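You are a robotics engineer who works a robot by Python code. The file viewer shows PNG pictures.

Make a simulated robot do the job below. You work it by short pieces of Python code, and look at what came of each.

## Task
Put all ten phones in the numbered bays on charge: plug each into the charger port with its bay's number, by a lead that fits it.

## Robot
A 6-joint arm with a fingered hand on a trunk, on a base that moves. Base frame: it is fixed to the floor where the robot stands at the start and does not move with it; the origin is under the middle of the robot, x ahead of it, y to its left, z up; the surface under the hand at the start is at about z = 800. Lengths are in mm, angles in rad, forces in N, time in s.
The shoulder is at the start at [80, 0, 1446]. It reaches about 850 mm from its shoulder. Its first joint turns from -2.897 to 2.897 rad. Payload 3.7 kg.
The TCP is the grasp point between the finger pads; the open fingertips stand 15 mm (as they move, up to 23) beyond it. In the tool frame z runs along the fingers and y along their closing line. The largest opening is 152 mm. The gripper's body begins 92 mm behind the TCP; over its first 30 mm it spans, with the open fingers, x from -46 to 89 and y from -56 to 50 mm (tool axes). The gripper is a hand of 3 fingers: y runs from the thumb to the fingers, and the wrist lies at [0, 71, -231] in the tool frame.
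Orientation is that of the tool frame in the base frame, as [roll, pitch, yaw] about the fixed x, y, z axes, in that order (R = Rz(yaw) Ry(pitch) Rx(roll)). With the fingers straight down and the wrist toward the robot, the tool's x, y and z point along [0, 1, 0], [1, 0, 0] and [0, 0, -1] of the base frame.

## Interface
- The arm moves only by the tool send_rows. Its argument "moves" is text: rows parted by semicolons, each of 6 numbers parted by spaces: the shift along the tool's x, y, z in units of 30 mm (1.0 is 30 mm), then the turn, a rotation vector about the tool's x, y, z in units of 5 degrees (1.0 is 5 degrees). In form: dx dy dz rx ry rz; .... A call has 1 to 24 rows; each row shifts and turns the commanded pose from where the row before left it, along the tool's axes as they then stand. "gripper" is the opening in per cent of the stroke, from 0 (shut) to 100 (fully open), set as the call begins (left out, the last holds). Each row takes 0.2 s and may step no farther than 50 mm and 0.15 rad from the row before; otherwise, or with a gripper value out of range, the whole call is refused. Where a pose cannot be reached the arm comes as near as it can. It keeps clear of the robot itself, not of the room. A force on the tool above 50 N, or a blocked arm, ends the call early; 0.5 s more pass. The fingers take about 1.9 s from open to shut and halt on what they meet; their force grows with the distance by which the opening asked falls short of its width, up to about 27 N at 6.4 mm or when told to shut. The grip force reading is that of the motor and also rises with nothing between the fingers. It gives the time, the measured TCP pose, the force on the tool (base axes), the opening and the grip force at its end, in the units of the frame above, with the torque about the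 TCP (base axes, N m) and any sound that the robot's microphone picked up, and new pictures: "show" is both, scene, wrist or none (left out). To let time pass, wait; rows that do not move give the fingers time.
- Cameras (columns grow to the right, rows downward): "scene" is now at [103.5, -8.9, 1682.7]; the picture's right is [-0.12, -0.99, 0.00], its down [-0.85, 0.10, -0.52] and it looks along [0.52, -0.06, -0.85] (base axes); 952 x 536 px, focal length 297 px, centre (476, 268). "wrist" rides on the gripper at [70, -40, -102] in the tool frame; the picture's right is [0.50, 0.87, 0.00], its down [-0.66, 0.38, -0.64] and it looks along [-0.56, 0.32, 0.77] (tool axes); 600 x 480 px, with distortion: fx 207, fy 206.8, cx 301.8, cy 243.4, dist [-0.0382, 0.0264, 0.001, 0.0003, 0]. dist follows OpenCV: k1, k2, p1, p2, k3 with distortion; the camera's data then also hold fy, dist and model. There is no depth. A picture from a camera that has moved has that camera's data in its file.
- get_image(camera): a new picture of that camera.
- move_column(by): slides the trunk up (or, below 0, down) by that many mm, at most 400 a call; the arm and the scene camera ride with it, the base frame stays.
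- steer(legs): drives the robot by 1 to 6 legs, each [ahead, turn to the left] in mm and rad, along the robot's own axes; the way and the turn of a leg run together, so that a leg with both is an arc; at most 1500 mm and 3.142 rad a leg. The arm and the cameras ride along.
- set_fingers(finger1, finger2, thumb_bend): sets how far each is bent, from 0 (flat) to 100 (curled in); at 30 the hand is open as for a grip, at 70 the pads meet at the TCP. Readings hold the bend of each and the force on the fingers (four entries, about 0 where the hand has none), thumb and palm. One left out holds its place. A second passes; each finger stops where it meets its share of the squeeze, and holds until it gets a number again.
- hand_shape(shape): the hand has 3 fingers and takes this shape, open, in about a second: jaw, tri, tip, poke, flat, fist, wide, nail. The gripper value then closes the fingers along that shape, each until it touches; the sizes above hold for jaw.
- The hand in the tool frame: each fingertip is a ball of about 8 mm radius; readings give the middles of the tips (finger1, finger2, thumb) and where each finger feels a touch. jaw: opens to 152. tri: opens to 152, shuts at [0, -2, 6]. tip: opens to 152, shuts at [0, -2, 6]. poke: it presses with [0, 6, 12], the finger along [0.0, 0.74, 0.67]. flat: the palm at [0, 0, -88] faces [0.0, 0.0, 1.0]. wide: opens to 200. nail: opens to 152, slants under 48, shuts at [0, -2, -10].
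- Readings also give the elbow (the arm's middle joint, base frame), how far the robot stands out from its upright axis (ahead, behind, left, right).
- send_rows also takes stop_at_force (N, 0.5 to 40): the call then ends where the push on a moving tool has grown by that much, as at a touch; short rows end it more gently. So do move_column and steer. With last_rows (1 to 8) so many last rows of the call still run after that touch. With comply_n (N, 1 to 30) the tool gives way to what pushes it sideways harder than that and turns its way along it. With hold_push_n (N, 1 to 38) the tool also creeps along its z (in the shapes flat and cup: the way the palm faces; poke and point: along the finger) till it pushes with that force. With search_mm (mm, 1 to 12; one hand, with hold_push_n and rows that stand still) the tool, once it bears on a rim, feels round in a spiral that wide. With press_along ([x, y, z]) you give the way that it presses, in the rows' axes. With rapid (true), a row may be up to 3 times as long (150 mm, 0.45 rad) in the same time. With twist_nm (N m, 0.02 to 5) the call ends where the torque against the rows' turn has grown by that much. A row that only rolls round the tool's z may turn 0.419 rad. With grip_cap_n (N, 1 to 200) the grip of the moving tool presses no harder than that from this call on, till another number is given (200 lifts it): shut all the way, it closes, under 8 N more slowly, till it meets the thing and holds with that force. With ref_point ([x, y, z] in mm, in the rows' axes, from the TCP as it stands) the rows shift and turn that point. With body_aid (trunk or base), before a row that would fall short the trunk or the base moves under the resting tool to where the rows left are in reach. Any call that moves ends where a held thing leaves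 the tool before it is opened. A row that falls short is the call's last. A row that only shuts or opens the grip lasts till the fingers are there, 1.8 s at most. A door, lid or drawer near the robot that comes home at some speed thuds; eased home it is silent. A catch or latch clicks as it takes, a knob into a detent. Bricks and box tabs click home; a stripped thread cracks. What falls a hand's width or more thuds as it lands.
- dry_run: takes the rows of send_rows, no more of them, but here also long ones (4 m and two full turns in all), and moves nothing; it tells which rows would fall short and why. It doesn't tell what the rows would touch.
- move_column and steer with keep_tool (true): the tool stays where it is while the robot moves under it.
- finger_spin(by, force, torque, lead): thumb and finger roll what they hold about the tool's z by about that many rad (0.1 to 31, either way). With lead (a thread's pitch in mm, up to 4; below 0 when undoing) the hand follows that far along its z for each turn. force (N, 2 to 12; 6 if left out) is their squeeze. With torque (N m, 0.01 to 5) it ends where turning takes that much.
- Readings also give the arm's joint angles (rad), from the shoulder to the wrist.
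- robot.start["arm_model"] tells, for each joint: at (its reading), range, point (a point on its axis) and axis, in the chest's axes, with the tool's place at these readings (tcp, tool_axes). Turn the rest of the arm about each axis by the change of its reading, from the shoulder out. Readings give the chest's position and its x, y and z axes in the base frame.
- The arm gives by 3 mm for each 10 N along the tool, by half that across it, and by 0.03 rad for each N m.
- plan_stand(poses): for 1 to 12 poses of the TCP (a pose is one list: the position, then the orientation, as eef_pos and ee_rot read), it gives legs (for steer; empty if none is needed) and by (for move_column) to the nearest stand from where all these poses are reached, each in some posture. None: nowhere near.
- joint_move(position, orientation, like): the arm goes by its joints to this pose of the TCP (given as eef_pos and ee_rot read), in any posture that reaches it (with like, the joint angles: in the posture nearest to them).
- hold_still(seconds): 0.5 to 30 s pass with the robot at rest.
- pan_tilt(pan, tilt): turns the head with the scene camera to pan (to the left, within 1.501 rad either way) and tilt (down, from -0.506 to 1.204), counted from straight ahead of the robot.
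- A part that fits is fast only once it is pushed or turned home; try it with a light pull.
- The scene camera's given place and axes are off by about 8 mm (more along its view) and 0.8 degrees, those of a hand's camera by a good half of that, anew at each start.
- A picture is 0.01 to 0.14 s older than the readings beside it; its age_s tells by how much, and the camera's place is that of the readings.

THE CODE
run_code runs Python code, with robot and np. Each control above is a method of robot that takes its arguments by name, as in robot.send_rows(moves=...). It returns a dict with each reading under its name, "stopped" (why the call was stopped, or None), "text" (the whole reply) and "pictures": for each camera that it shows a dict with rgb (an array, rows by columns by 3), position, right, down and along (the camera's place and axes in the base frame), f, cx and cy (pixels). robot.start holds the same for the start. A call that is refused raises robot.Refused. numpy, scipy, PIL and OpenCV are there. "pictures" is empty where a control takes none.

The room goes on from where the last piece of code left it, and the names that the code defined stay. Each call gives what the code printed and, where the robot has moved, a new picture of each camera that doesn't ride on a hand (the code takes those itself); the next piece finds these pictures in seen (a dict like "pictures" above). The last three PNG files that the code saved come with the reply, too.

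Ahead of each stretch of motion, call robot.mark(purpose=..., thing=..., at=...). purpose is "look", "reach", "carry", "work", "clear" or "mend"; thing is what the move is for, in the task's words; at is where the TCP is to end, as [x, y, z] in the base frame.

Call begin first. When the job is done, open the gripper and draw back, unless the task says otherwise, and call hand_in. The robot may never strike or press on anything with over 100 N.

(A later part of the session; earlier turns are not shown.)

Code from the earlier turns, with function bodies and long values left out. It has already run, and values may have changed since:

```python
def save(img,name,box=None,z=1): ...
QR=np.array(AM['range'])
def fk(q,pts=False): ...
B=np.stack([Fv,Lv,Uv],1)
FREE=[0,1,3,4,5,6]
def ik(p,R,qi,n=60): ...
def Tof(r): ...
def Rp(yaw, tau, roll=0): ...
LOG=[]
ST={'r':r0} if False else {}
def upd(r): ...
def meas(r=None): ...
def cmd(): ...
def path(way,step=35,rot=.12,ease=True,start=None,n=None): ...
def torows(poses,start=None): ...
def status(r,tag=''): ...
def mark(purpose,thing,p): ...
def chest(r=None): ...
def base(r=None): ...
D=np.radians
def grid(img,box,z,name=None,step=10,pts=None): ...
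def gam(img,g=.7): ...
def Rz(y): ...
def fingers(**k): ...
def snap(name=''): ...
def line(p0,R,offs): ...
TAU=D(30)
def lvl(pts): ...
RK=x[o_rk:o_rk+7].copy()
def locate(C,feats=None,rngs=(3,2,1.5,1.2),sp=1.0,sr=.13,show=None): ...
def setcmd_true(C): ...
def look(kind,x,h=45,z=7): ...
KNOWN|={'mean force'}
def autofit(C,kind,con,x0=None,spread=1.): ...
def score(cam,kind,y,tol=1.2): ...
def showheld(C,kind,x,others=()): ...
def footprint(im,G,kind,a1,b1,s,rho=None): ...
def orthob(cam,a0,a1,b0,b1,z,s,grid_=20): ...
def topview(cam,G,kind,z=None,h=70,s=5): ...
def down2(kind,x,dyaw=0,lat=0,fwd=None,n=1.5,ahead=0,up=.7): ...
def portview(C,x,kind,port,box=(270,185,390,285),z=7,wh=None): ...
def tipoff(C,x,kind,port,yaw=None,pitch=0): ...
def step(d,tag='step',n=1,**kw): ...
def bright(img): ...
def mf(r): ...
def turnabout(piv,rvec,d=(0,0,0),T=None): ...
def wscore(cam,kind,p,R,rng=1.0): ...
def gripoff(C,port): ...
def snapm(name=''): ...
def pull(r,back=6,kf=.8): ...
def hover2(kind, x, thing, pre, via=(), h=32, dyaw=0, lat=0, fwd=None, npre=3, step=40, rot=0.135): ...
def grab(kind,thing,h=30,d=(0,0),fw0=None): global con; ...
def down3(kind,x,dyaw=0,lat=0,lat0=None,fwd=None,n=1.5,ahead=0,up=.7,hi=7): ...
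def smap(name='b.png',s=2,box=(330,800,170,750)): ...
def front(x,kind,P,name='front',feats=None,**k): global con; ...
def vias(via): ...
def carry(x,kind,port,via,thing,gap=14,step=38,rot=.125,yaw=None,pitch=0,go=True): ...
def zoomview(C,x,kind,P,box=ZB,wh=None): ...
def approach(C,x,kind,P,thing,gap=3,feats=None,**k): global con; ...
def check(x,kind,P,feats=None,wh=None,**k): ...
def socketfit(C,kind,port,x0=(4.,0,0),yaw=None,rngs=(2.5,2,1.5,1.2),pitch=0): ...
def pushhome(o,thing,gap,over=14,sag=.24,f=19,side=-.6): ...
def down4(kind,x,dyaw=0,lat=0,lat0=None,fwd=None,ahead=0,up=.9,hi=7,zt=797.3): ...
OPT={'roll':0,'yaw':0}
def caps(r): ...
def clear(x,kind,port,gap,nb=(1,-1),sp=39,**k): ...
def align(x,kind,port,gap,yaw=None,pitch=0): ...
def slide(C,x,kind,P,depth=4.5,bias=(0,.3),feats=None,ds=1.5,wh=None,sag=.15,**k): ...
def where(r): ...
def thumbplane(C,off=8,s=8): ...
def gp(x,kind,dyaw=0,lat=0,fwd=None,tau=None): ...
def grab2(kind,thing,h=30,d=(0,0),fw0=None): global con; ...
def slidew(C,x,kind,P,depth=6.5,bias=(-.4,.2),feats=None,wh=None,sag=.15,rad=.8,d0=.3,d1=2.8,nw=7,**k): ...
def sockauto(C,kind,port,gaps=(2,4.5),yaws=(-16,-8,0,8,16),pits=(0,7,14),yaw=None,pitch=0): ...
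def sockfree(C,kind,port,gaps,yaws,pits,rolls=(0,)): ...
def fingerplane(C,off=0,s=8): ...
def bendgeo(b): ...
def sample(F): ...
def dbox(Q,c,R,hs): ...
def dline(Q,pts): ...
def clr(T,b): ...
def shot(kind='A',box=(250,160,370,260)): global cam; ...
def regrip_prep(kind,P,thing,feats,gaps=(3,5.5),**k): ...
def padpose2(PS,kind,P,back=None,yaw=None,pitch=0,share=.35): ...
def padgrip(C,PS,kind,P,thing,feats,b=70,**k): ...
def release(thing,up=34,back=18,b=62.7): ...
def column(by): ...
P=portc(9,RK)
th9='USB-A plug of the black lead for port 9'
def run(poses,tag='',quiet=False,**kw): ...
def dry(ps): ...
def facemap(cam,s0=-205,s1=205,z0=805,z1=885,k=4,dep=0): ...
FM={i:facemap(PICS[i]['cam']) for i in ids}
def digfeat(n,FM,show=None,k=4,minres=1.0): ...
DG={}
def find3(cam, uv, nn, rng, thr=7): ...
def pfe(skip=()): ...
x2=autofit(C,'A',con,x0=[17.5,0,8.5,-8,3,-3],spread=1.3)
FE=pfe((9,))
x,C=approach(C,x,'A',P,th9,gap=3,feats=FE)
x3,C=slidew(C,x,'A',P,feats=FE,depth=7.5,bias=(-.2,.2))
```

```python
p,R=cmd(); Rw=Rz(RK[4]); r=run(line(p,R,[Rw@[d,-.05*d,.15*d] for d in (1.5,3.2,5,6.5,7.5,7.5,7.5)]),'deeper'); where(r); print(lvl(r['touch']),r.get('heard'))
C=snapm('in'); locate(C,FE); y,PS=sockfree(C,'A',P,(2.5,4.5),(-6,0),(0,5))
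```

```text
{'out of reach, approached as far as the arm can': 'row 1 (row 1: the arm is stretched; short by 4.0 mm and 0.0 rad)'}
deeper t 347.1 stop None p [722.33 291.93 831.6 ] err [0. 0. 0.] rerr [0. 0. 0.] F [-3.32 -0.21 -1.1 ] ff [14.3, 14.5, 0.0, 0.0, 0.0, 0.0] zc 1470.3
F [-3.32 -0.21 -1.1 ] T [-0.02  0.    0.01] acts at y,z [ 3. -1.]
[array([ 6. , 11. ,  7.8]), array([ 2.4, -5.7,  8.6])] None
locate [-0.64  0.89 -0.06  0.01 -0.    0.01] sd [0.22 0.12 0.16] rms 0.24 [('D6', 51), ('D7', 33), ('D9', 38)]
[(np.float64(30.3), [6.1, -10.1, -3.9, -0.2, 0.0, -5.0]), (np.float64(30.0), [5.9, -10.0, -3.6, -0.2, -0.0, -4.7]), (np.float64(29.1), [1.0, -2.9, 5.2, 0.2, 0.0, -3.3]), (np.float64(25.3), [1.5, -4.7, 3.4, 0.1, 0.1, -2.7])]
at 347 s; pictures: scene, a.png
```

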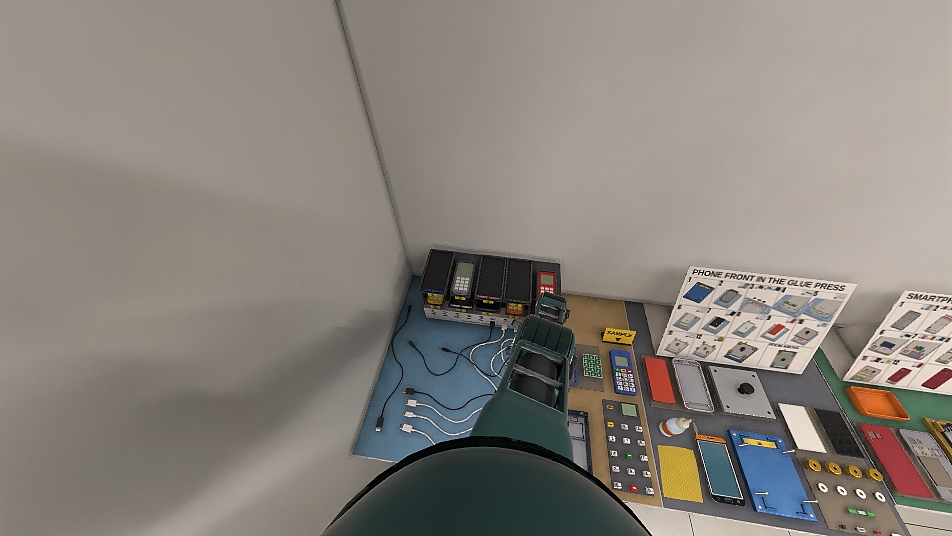

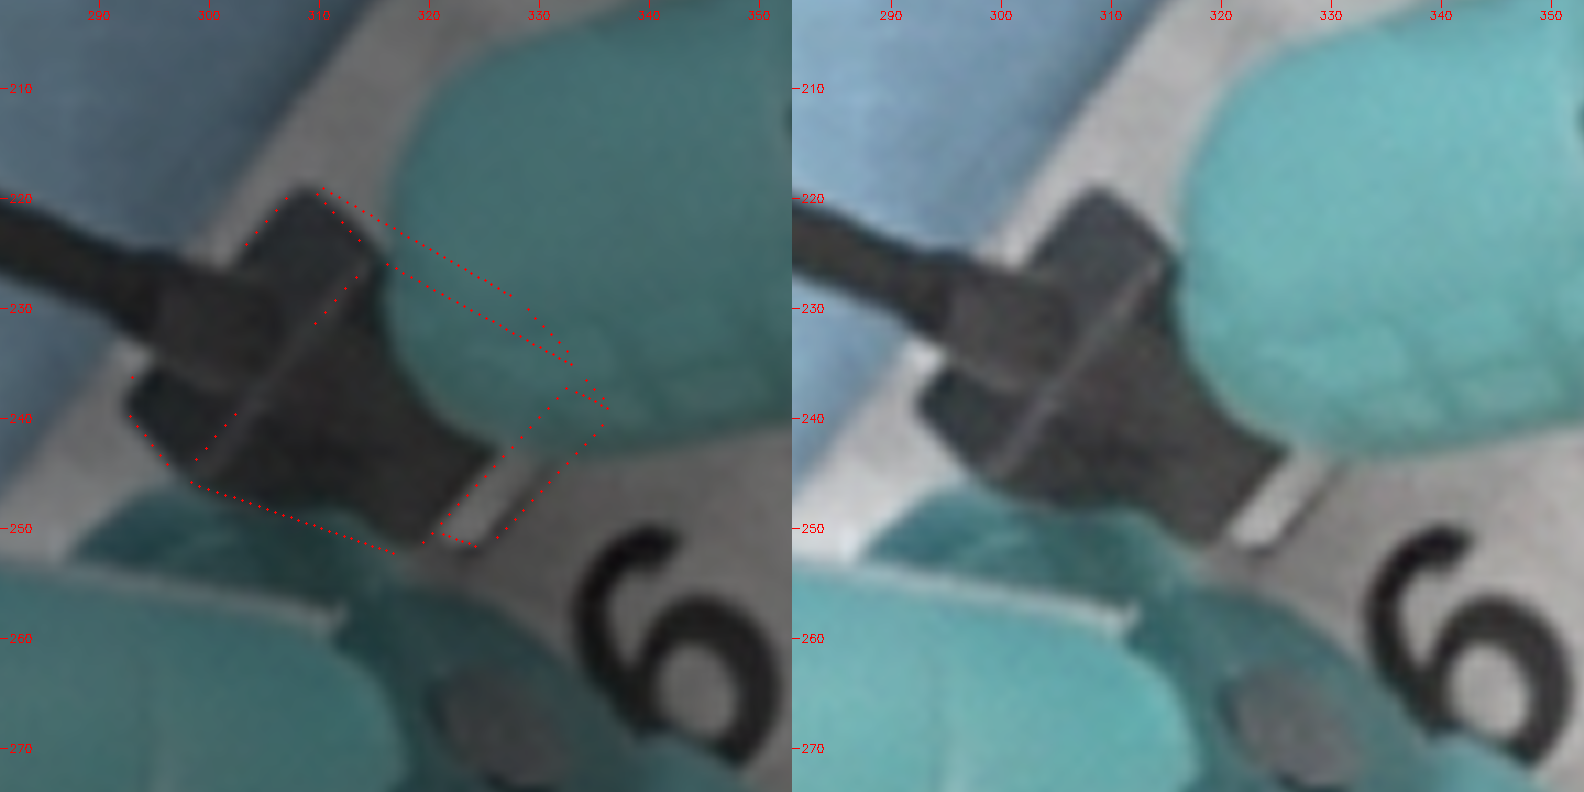

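```python
p0=meas()[0]; r=upd(robot.move_column(by=-22,keep_tool=True)); ST['cmd']=Tof(r); print(r['stopped'],meas()[0]-p0,r['chest position'][2]); where(r); print(lvl(r['touch']))
C=snapm('in'); locate(C,FE); print(C['T'][0]); y,PS=sockfree(C,'A',P,(4.5,6.5),(-10,-4),(-3,3))
```

```text
None [ 0.26  0.18 -0.2 ] 1467.3
F [-2.65 -0.48 -0.2 ] T [ 0.03 -0.01  0.  ] acts at y,z [0. 4.]
[array([6.7, 9.1, 7.6]), array([ 2.1, -5.1,  9.2])]
locate [-0.64  0.9   0.01  0.01 -0.    0.01] sd [0.22 0.12 0.16] rms 0.23 [('D6', 51), ('D7', 33), ('D9', 39)]
[722.33 293.39 831.39]
[(np.float64(30.5), [6.2, -11.1, -4.1, -0.3, 0.0, -5.1]), (np.float64(30.1), [5.8, -10.8, -2.5, -0.3, 0.0, -5.7]), (np.float64(29.8), [7.2, -11.6, -5.5, -0.3, 0.0, -6.2]), (np.float64(28.7), [5.6, -10.1, -2.5, -0.3, -0.0, -5.7])]
at 348 s; pictures: scene, a.png
```

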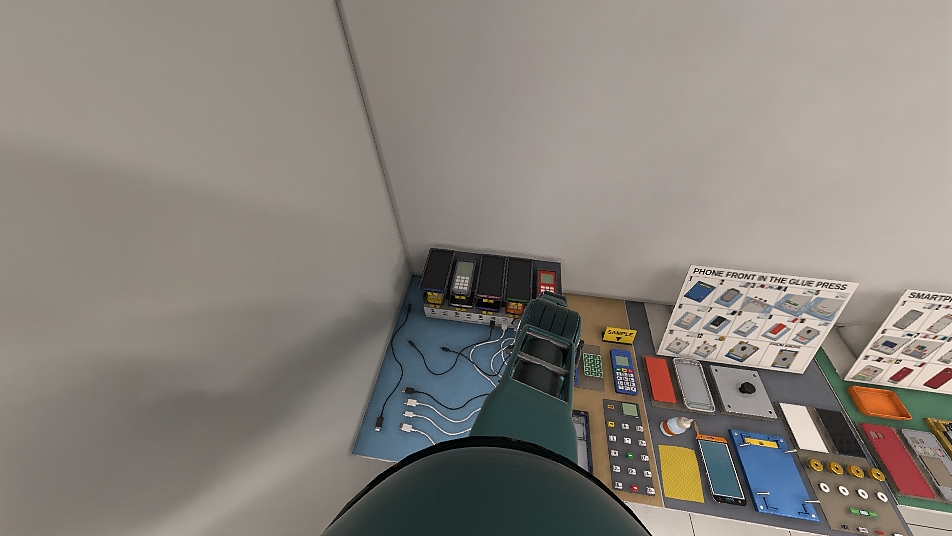

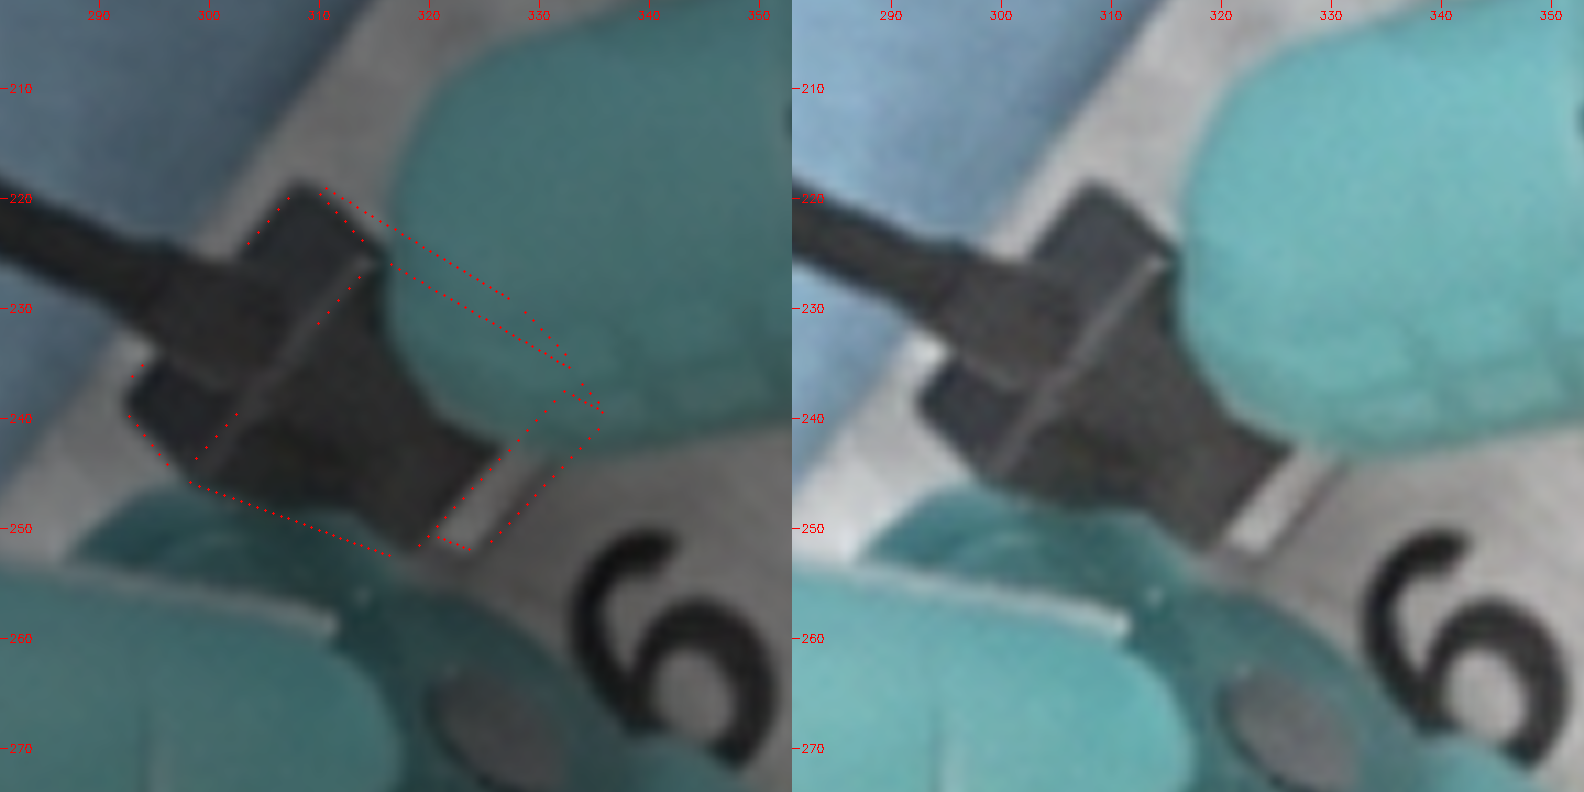

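```python
print(r['text'][:1500]); print(r['joint angles'])
p,R=cmd(); ps=line(p,R,[Rw@[d,-.05*d,.15*d] for d in (1.5,3.2,5,6.5,7.5,12)]); d=robot.dry_run(moves=';'.join(torows(ps))); print(d['text'])
print([(l['t'] if 't' in l else None,l['chest position'][2],np.round(l['joint angles'],2).tolist()) for l in LOG[-6:]])
```

```text
t: 347.9
eef_pos: [673.0, -393.1, 831.4]
ee_rot: [2.67, -0.07, 0.777]
contact_force: [-2.0, 1.8, -0.2]
torque: [0.01, -0.03, 0.0]
gripper_width: 27.3
finger_force: 14.1
shape: fingers
bend: [70.0, 74.0, 100.0]
finger forces: [13.9, 14.3, 0.0, 0.0, 0.0, 0.1]
fingertips: [[16.5, 8.4, -9.1], [-10.5, 6.6, -13.0], [-0.1, 29.2, -41.8]]
touch: [[9.1, 9.6, -3.2], [-5.1, 6.4, -6.9], -]
joint angles: [0.305, 0.836, 0.0, 0.035, -0.03, -1.105, -0.398]
elbow: [570.4, -212.2, 1263.5]
out of reach, approached as far as the arm can: row 1
trunk travel left (down, up): [-826.0, 14.0]
robot x, y, heading: [417.9, 112.0, -0.89]
stands out: [581.0, 268.0, 304.0, 304.0]
chest position: [417.8, 111.2, 1467.3]
chest axes: [[0.6263, -0.7796, 0.0004], [0.7796, 0.6263, 0.0001], [-0.0003, 0.0002, 1.0]]
head pan, tilt: [0.098, 0.902]
[0.305, 0.836, 0.0, 0.035, -0.03, -1.105, -0.398]
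would fall short: row 6 (row 6: the arm is stretched; short by 4.0 mm and 0.0 rad; the last pose is in reach with the trunk moved by -100.0 mm; with body_aid the robot looks for a place from which the rows are in reach)
fingertips at the last pose, as now bent (base frame): [[695.0, -396.0, 845.0], [672.0, -412.0, 846.0], [683.0, -411.0, 883.0]]
[(335.8, 1469.2, [-0.2, 0.05, 0.0, 2.2, 0.36, -1.54, -0.4]), (340.7, 1469.2, [0.35, 0.47, 0.0, 0.75, 0.0, -1.37, -0.47]), (343.9, 1470.0, [0.31, 0.68, 0.0, 0.36, -0.03, -1.27, -0.41]), (346.8, 1470.3, [0.3, 0.75, 0.0, 0.22, -0.03, -1.21, -0.4]), (347.1, 1470.3, [0.3, 0.75, 0.0, 0.22, -0.03, -1.21, -0.4]), (347.9, 1467.3, [0.3, 0.84, 0.0, 0.04, -0.03, -1.1, -0.4])]
at 348 s; pictures: scene
```

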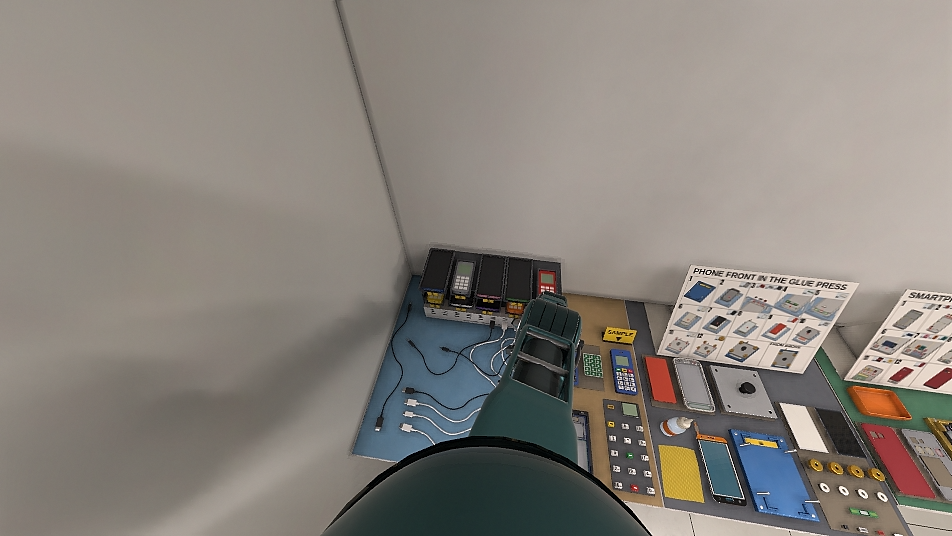

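```python
p0=meas()[0]; r=upd(robot.move_column(by=-20,keep_tool=True)); ST['cmd']=Tof(r); print(r['stopped'],meas()[0]-p0,r['chest position'][2],r['joint angles'],[k for k in r if k not in KNOWN]); where(r); print(lvl(r['touch']))
C=snapm('in'); locate(C,FE); print(C['T'][0]); y,PS=sockfree(C,'A',P,(4.5,6.5),(-10,-4),(-3,3))
```

```text
the held thing left the tool; the commanded pose is now the measured one [ 3.47  0.73 -0.6 ] 1464.6 [0.304, 0.84, 0.0, 0.035, -0.026, -1.11, -0.396] ['out of reach, approached as far as the arm can']
F [-0.98 -0.13 -0.1 ] T [-0.   -0.02  0.  ] acts at y,z [ 0. 22.]
[array([  9. , -42.2,  53.8])]
locate [-1.17  0.35  0.21 -0.   -0.    0.02] sd [0.23 0.12 0.17] rms 0.28 [('D6', 51), ('D7', 33), ('D8', 15), ('D9', 22)]
[724.81 293.45 831.12]
[(np.float64(14.4), [7.2, -11.1, 2.3, -0.0, 0.0, 3.4]), (np.float64(14.2), [5.9, -11.4, 4.8, -0.0, 0.0, 1.7]), (np.float64(11.6), [4.3, -3.6, 7.5, -0.1, 0.0, 6.1]), (np.float64(10.3), [7.5, -11.6, 0.1, 0.0, -0.0, -1.5])]
at 349 s; pictures: scene, a.png
```

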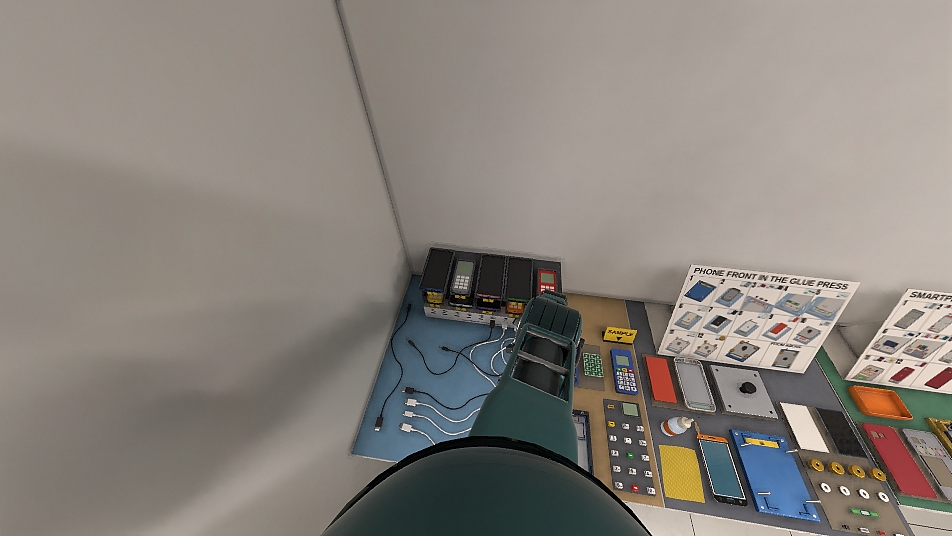

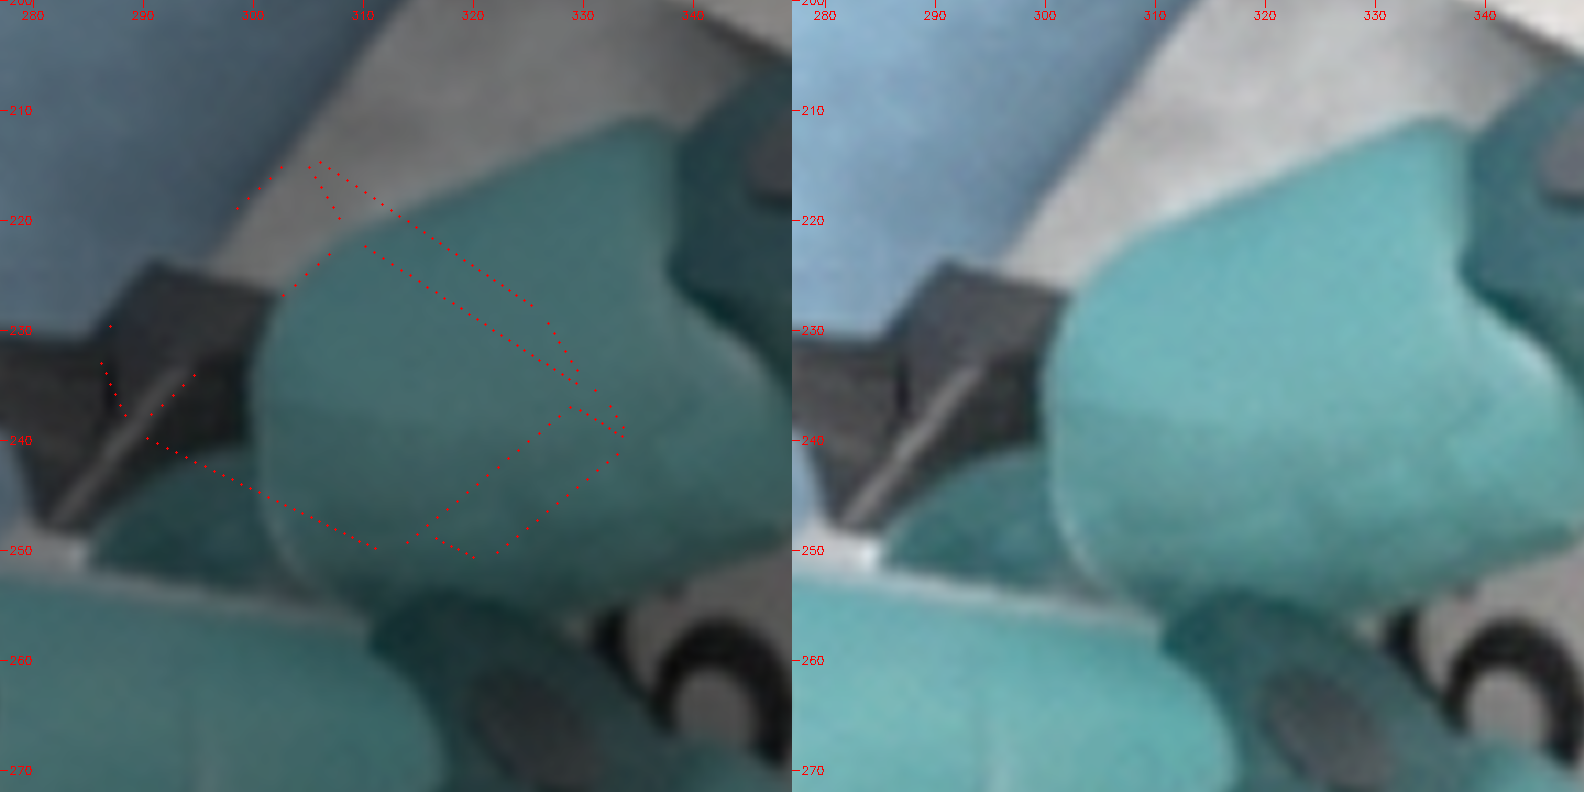

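```python
print(r['text'][:900]); save(gam(C['rgb'],.75),'a.png',z=2); save(grid(bright(C['rgb']),(240,190,360,290),8),'b.png')
```

```text
t: 349.1
eef_pos: [675.7, -395.4, 830.8]
ee_rot: [2.667, -0.072, 0.776]
contact_force: [-0.7, 0.7, -0.1]
torque: [-0.02, -0.01, 0.0]
gripper_width: 21.3
finger_force: 0.2
shape: fingers
bend: [76.0, 77.0, 100.0]
finger forces: [0.0, 0.7, 0.0, 0.1, 0.0, 0.0]
fingertips: [[7.9, 3.7, -15.0], [-5.8, 3.5, -16.1], [0.5, 29.0, -40.2]]
touch: [-, [-42.2, 34.7, -42.1], -]
joint angles: [0.304, 0.84, 0.0, 0.035, -0.026, -1.11, -0.396]
elbow: [569.9, -210.2, 1261.0]
out of reach, approached as far as the arm can: row 1
trunk travel left (down, up): [-825.0, 15.0]
robot x, y, heading: [417.9, 112.0, -0.89]
stands out: [582.0, 268.0, 304.0, 304.0]
chest position: [417.6, 111.5, 1464.6]
chest axes: [[0.6262, -0.7796, 0.0], [0.7796, 0.6262, 0.0002], [-0.0001, -0.0001, 1.0]]
head pan, tilt: [0.098, 0.902]
stopped: the held thing left the tool; the commanded pose is now the measured one
at 349 s; pictures: a.png, b.png
```

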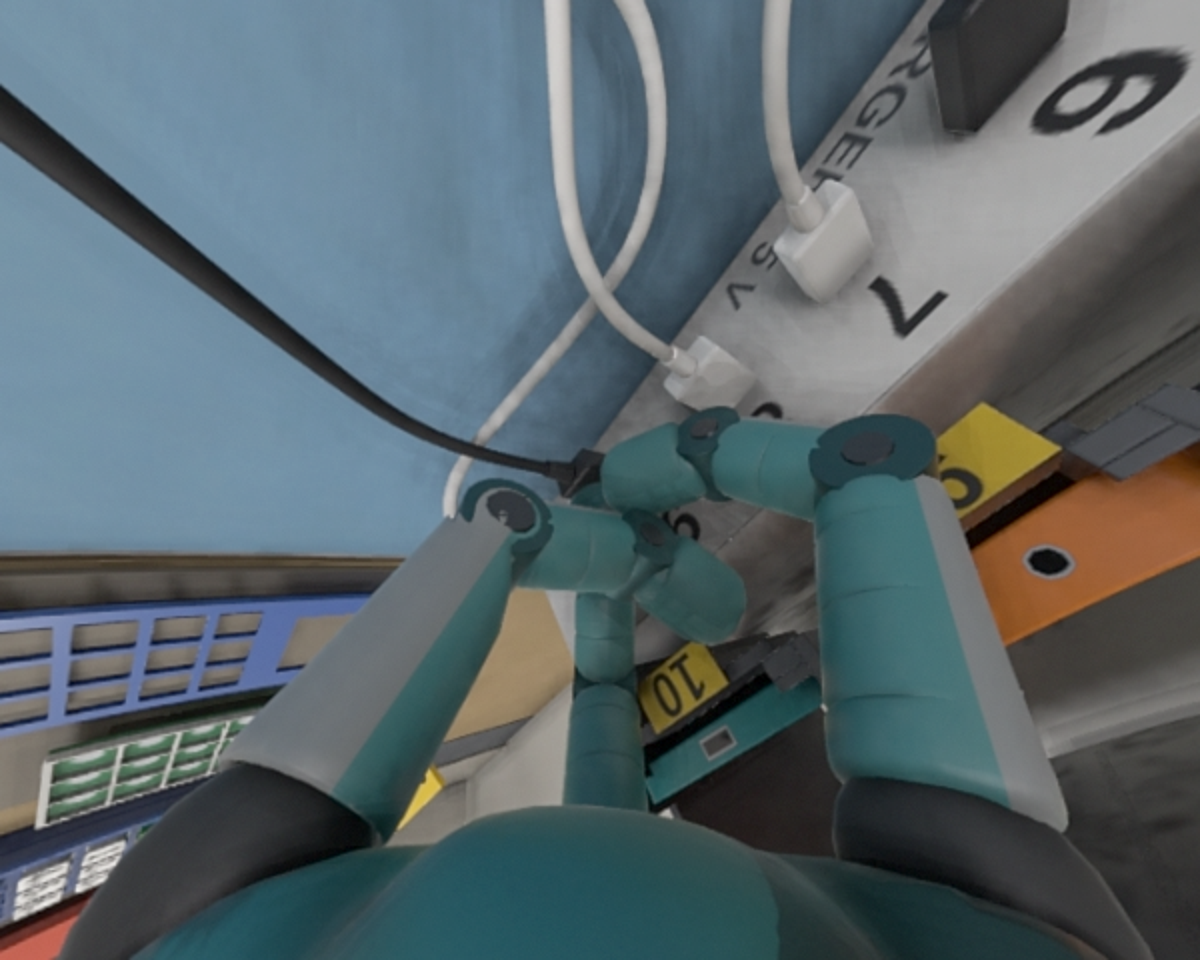

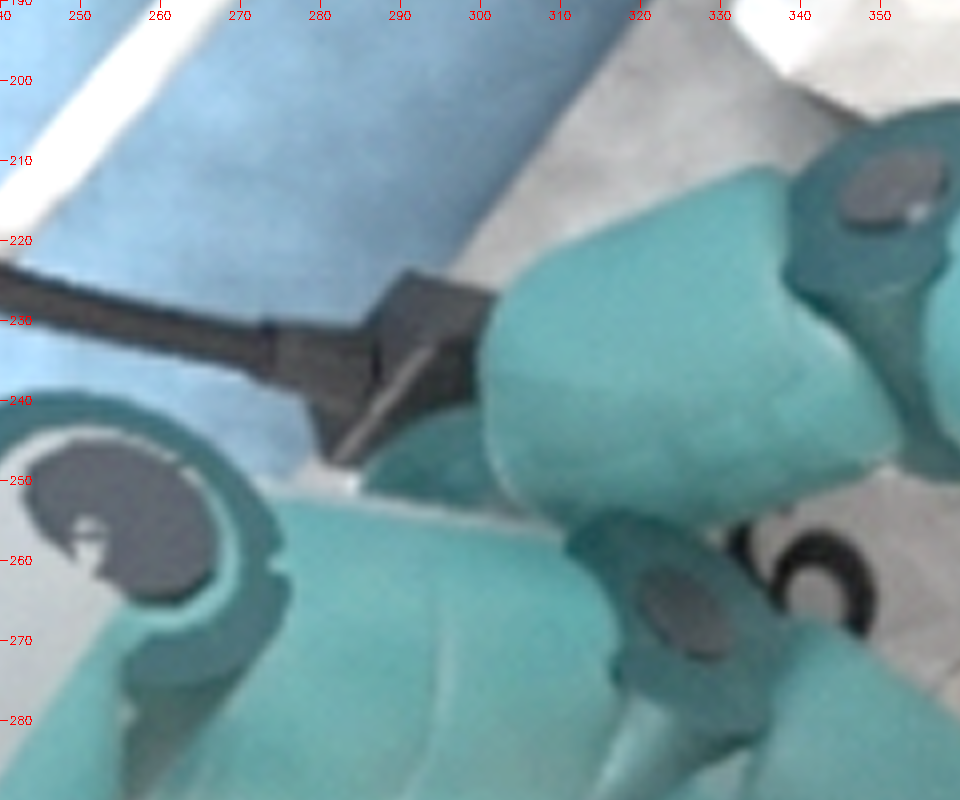

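```python
setcmd_true(C); p,R=cmd(); R1=Rp(RK[4],TAU); mark('mend',th9,p+[-14,-2,29])
r=run(path([(p+[-3,0,12],R),(p+[-14,-2,52],R1)],step=14),'up'); column(-24)
r=fingers(finger1=62.7,finger2=62.7)
if max(r['bend'][:2])>64.4: r=upd(robot.hold_still(seconds=.6)); print(r['bend'])
C=snap('hang'); locate(C,FE); y,PS=sockfree(C,'A',P,(5,7.5),(-12,-4),(10,20,30))
```

```text
{'out of reach, approached as far as the arm can': 'row 1 (row 1: joint 3 at its end (1 is at the shoulder); short by 5.0 mm and 0.0 rad)'}
up t 349.8 stop None p [725.63 292.28 830.1 ] err [0. 0. 0.] rerr [0. 0. 0.] F [-0.99  0.51 -1.2 ] ff [0.0, 1.2, 0.0, 0.0, 0.0, 0.1] zc 1464.6
column None -24.0 expected [725.63 292.28 806.1 ] meas [725.98 294.53 814.2 ]
fingers None [63.0, 76.0, 100.0] [(25.4, -1.5), (7.6, -14.3), (-28.9, -42.0)] [0.0, 25.4, 0.1, 0.1, 0.1, 0.1]
[62.0, 75.0, 100.0]
locate [-0.72  1.94 -0.43 -0.19  0.    0.05] sd [0.3  0.14 0.2 ] rms 0.37 [('D6', 13), ('D7', 33), ('D8', 33), ('D10', 10)]
[(np.float64(13.3), [8.4, -8.8, 13.5, 0.2, -0.1, -1.2]), (np.float64(12.6), [7.6, -7.1, 16.6, 0.1, -0.1, -2.2]), (np.float64(12.6), [7.5, -7.5, 17.7, 0.2, -0.1, -0.4]), (np.float64(12.4), [7.6, -13.9, 17.6, 0.0, -0.1, -3.5])]
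at 354 s; pictures: scene, a.png
```

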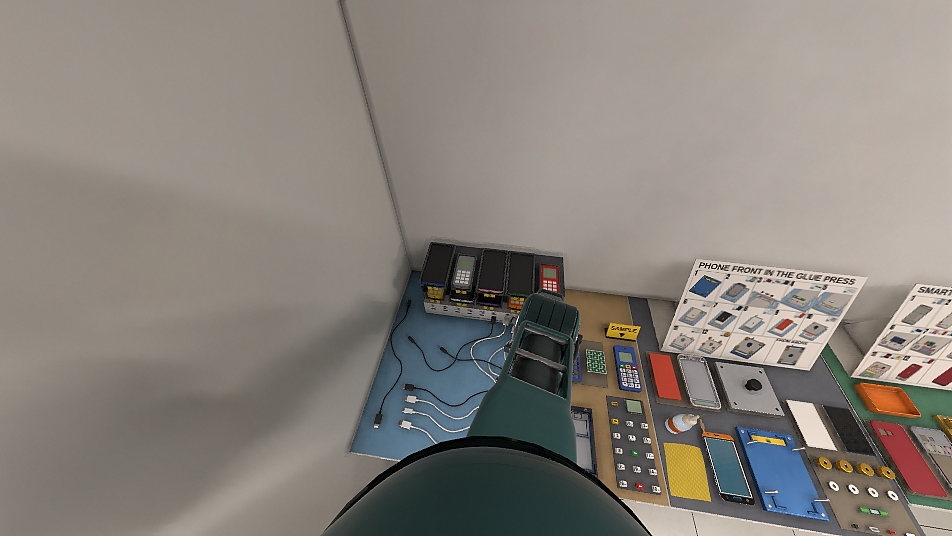

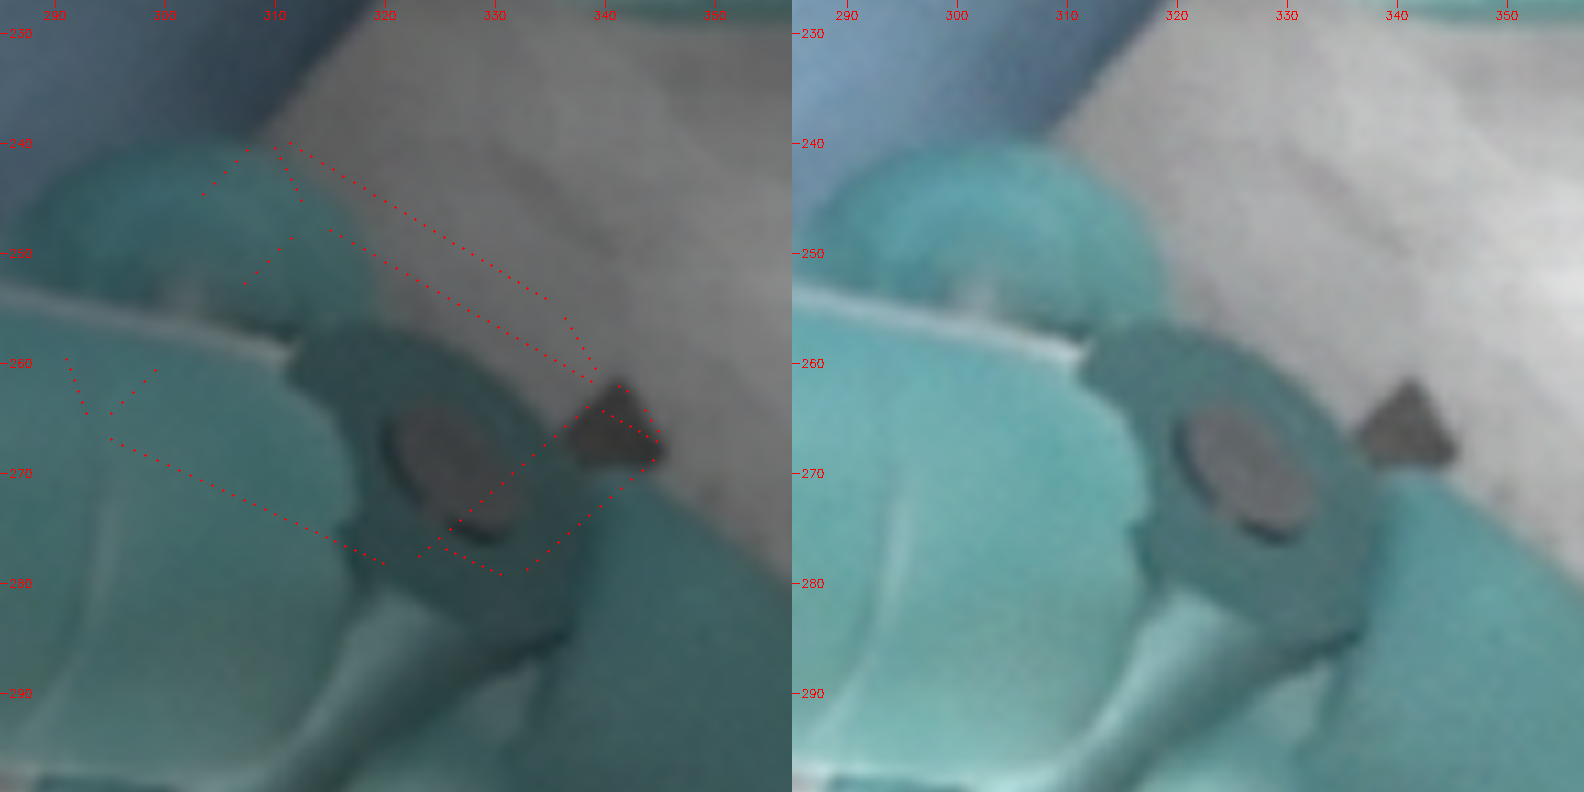

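```python
print(r['text'][:700]); where(r); save(gam(C['rgb'],.75),'b.png',z=1.6)
mark('mend','lift the hand off the plug in port 10',meas()[0]+[0,0,30])
r=column(36); print(r['text'][:800])
C=snapm('hang'); save(gam(C['rgb'],.75),'a.png',z=2)
```

```text
t: 353.1
eef_pos: [679.2, -393.4, 809.9]
ee_rot: [2.657, -0.041, 0.773]
contact_force: [4.2, 20.4, 14.7]
mean force: [3.79, 18.57, 16.31]
torque: [-1.04, 0.45, -0.35]
gripper_width: 34.3
finger_force: 12.9
shape: fingers
bend: [62.0, 75.0, 100.0]
finger forces: [0.0, 25.1, 0.0, 0.0, 0.0, 0.0]
fingertips: [[22.9, 13.5, 0.1], [-6.9, 3.5, -12.4], [0.4, 30.2, -40.5]]
touch: [-, [-39.1, 18.2, -18.8], -]
joint angles: [0.288, 0.855, 0.0, -0.002, -0.045, -1.073, -0.363]
elbow: [572.2, -209.8, 1239.5]
trunk travel left (down, up): [-801.0, 39.0]
robot x, y, heading: [417.8, 112.1, -0.89]
stands out: [582.0, 268.0, 304.0, 304.0]
chest position: [417.5, 118.7, 1439.9]
chest axes: [[0.6263, -0.7795, 0.
F [-12.38  14.35  16.31] T [-0.99 -0.55 -0.35] acts at y,z [-28.  44.]
column None 34.9 expected [725.81 293.41 845.05] meas [720.   294.48 841.4 ]
t: 355.1
eef_pos: [673.3, -389.6, 841.4]
ee_rot: [2.675, -0.075, 0.764]
contact_force: [-10.3, 12.6, -1.8]
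torque: [-0.13, -0.19, -0.56]
gripper_width: 33.9
finger_force: 7.5
shape: fingers
bend: [62.0, 63.0, 100.0]
finger forces: [0.0, 16.2, 0.0, 0.1, 0.0, 0.1]
fingertips: [[22.9, 13.5, 0.1], [-22.2, 13.2, -2.0], [0.1, 29.3, -40.4]]
touch: [-, [-39.7, 29.9, -9.8], -]
joint angles: [0.304, 0.852, 0.0, -0.002, -0.024, -1.094, -0.386]
elbow: [569.3, -210.5, 1275.4]
trunk travel left (down, up): [-837.0, 3.0]
robot x, y, heading: [417.8, 112.1, -0.891]
stands out: [582.0, 268.0, 304.0, 304.0]
chest position: [417.0, 113.6, 1474.8]
chest axes: [[0.6256, -0.7802, 0.0019], [0.7802, 0.6256, -0.0008], [-0.0005, 0.002, 1.0]]
head pan, tilt: [0.098, 0.902]
at 355 s; pictures: scene, b.png, a.png
```

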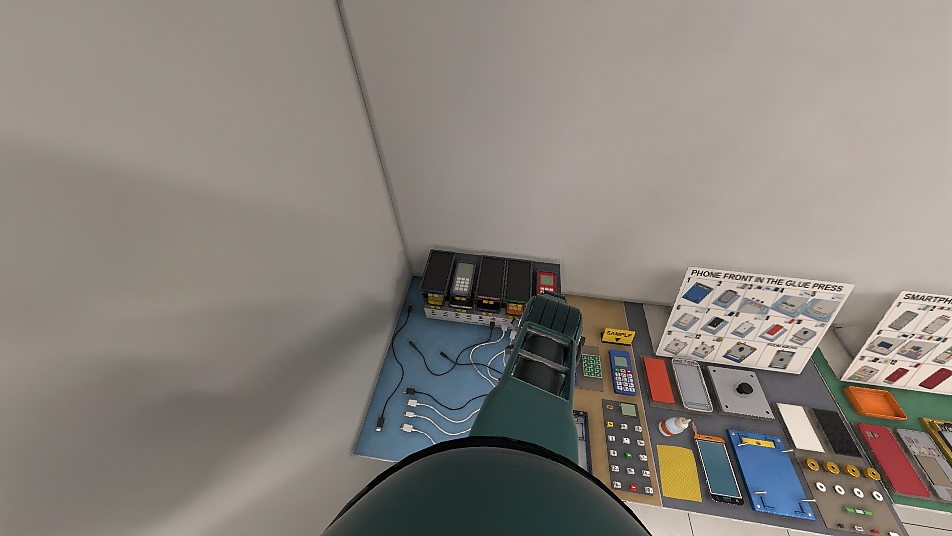

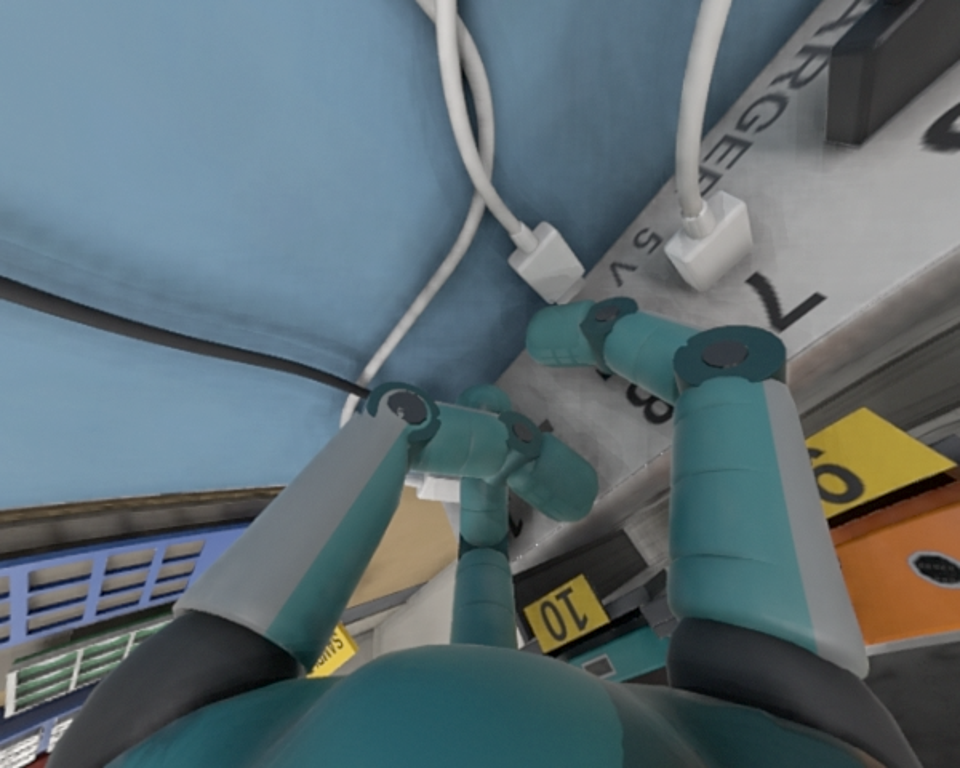

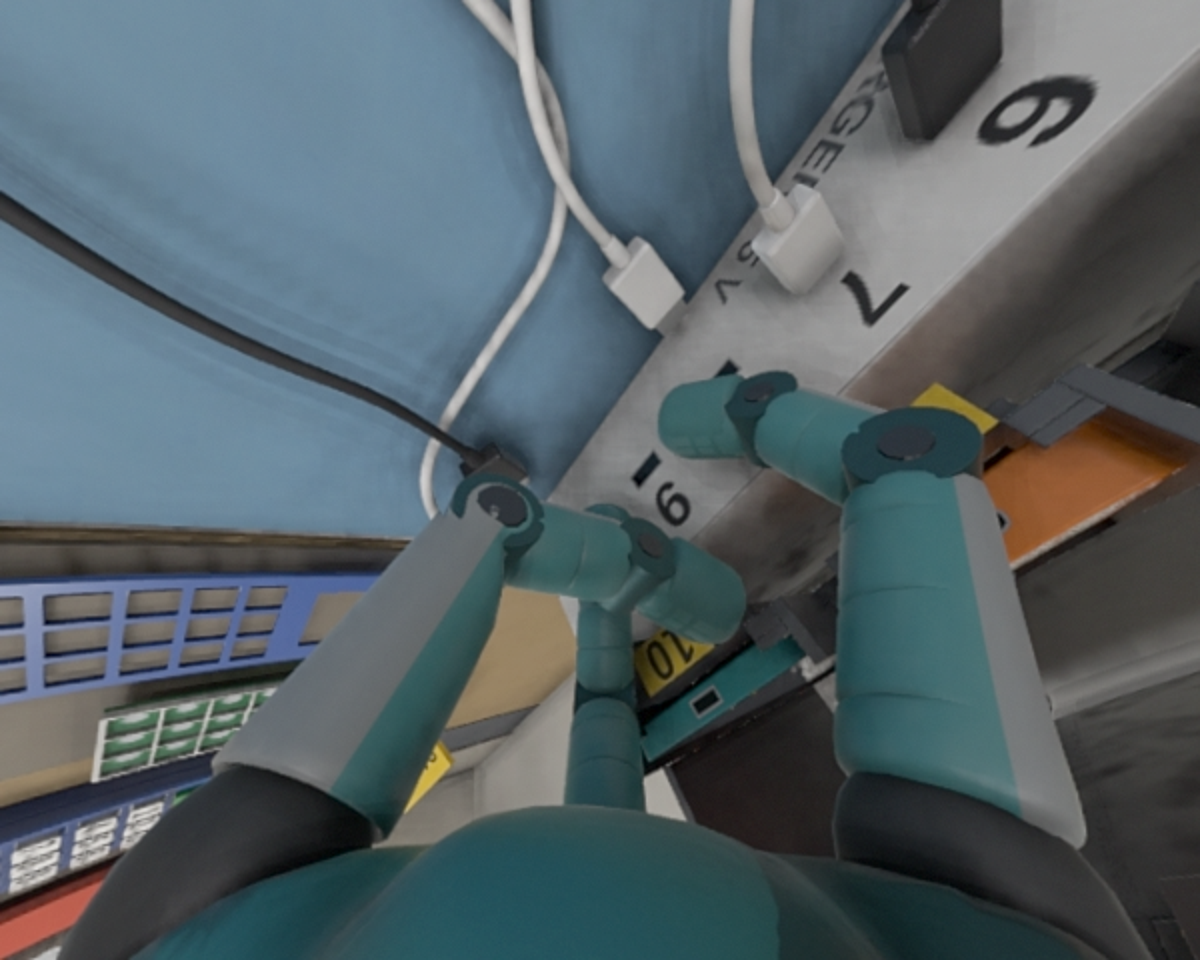

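```python
ST['cmd']=Tof(ST['r']); p,R=cmd(); print(p); print(robot.start['arm_model'] if isinstance(robot.start['arm_model'],str) else [(j.get('range')) for j in robot.start['arm_model'].get('joints',[])] )
for d in ([-10,0,-8],[-12,0,0],[-25,0,0],[-20,0,10],[-10,0,10],[-40,0,20]):
    dd=robot.dry_run(moves=';'.join(torows([(p+d,R),(p+np.array(d)*1.5,R)]))); print(d,dd['text'].split('\n')[0][:260])
```

```text
[720.   294.48 841.4 ]
[]
[-10, 0, -8] every row is in reach
[-12, 0, 0] would fall short: row 1, 2 (row 1: joint 3 at its end (1 is at the shoulder); short by 11.0 mm and 0.0 rad; another posture of the arm reaches the last pose; with body_aid the robot looks for a place from which the rows are in reach)
[-25, 0, 0] would fall short: row 1, 2 (row 1: joint 3 at its end (1 is at the shoulder); short by 24.0 mm and 0.0 rad; another posture of the arm reaches the last pose; with body_aid the robot looks for a place from which the rows are in reach)
[-20, 0, 10] would fall short: row 1, 2 (row 1: joint 3 at its end (1 is at the shoulder); short by 22.0 mm and 0.0 rad; another posture of the arm reaches the last pose; with body_aid the robot looks for a place from which the rows are in reach)
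[-10, 0, 10] would fall short: row 1, 2 (row 1: joint 3 at its end (1 is at the shoulder); short by 14.0 mm and 0.0 rad; another posture of the arm reaches the last pose; with body_aid the robot looks for a place from which the rows are in reach)
[-40, 0, 20] would fall short: row 1, 2 (row 1: joint 3 at its end (1 is at the shoulder); short by 44.0 mm and 0.0 rad; another posture of the arm reaches the last pose; with body_aid the robot looks for a place from which the rows are in reach)
at 355 s; pictures: scene
```

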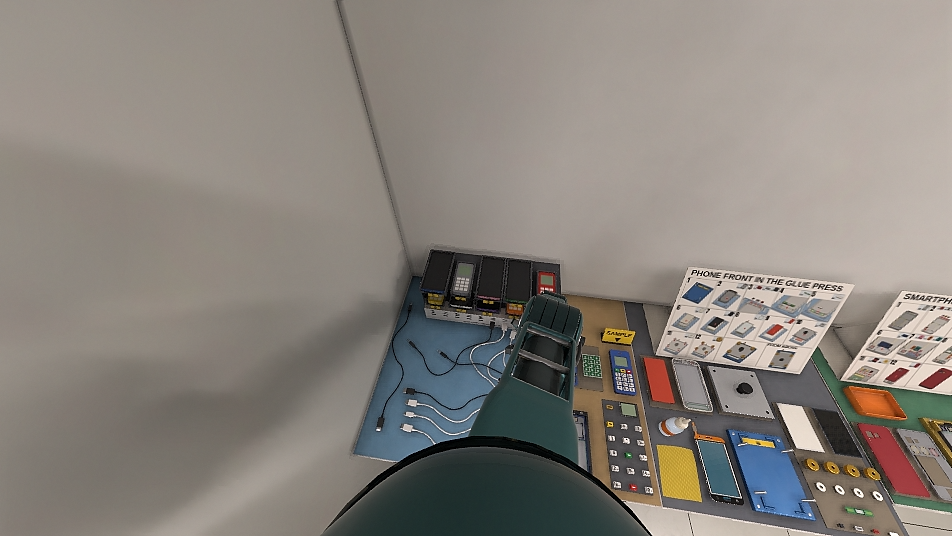

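```python
pc,Rc=chest(); q0_=np.array(ST['r']['joint angles']); pa=pc+Rc@fk(q0_)[0]; print(pa,meas()[0])
for e in (0,.035,.1,.15,.2,.25,.3,.4,.5):
    q=q0_.copy(); q[3]=e; _,_,Pj=fk(q,True); print(e,round(np.linalg.norm(Pj[5]-Pj[1]),1),end='; ')
print()
for tgt in ([690,294,870],[670,294,870],[650,294,860],[660,300,850]):
    Rt=Rp(0,D(34)); q1,e=ik(Rc.T@(np.array(tgt)-pc),Rc.T@Rt,[.3,.4,0,.9,0,-1.4,-.4]); print(tgt,q1.round(2),round(e,4))
    print('   ',[(pc+Rc@fk(q0_+(q1-q0_)*s)[0]-pa).round(0).tolist() for s in (.1,.2,.3,.4,.5,.7,1)])
```

```text
[719.29 294.17 841.55] [720.   294.48 841.4 ]
0 603.0; 0.035 604.1; 0.1 605.8; 0.15 606.6; 0.2 607.1; 0.25 607.1; 0.3 606.8; 0.4 605.1; 0.5 602.0; 
[690, 294, 870] [ 0.3   0.29  0.    1.19 -0.03 -1.58 -0.28] 0.0
    [[4.0, -2.0, -4.0], [6.0, -4.0, -6.0], [7.0, -5.0, -7.0], [7.0, -5.0, -6.0], [4.0, -6.0, -4.0], [-5.0, -5.0, 5.0], [-29.0, -0.0, 28.0]]
[670, 294, 870] [ 0.31  0.23  0.    1.29 -0.03 -1.61 -0.29] 0.0
    [[3.0, -2.0, -5.0], [4.0, -4.0, -8.0], [4.0, -6.0, -9.0], [1.0, -6.0, -9.0], [-3.0, -7.0, -7.0], [-16.0, -6.0, 2.0], [-49.0, -0.0, 28.0]]
[650, 294, 860] [ 0.33  0.17  0.    1.33 -0.03 -1.6  -0.31] 0.0
    [[1.0, -3.0, -7.0], [1.0, -5.0, -11.0], [-2.0, -6.0, -14.0], [-6.0, -7.0, -15.0], [-12.0, -7.0, -15.0], [-30.0, -6.0, -7.0], [-69.0, -0.0, 18.0]]
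[660, 300, 850] [ 0.3   0.2   0.    1.24 -0.03 -1.55 -0.28] 0.0
    [[1.0, -2.0, -7.0], [1.0, -3.0, -12.0], [-1.0, -3.0, -15.0], [-5.0, -3.0, -17.0], [-10.0, -3.0, -17.0], [-25.0, -1.0, -12.0], [-59.0, 6.0, 8.0]]
at 355 s; pictures: none, as the robot has not moved
```

```python
QR_=QR.copy()
def margin(q):
    lo=q-QR[:,0]; lo[3]=q[3]-.42; return np.min(np.minimum(lo,QR[:,1]-q)[FREE])
class Short(Exception): pass
def run(poses,tag='',quiet=False,soft=False,**kw):
    for i in range(0,len(poses),24):
        ch=poses[i:i+24]
        r=upd(robot.send_rows(moves=';'.join(torows(ch)),**kw))
        extra=[k for k in r if k not in KNOWN]
        if extra: print({k:r[k] for k in extra})
        short=any(k.startswith('out of reach') for k in extra)
        if r['stopped'] or short:
            ST['cmd']=Tof(r); status(r,tag)
            if short or not ('stop_at_force' in kw or soft): raise Short(r['stopped'] or 'short')
            return r
        ST['cmd']=(B@ch[-1][0],B@ch[-1][1])
    if not quiet: status(r,tag)
    return r
def steer(legs,**k):
    r=upd(robot.steer(legs=legs,**k)); ST['cmd']=Tof(r); print('steer',r['stopped'],base(),'tcp',meas()[0],'F',mf(r),r['finger forces'][:3],[q for q in r if q not in KNOWN]); return r
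print(base()); mark('mend','draw the hand back from the rack',meas()[0]-[45,0,0]); r=steer([[-45,0]])
C=snapm('back'); save(gam(C['rgb'],.75),'a.png',z=2)
```

```text
(array([166.8 , 399.13]), np.float64(1.249460453843647))
steer None (array([122.16, 398.11]), np.float64(1.134868894817482)) tcp [678.39 291.5  845.8 ] F [ 0.02 -0.14  0.1 ] [0.0, 0.1, 0.0] []
at 357 s; pictures: scene, a.png
```

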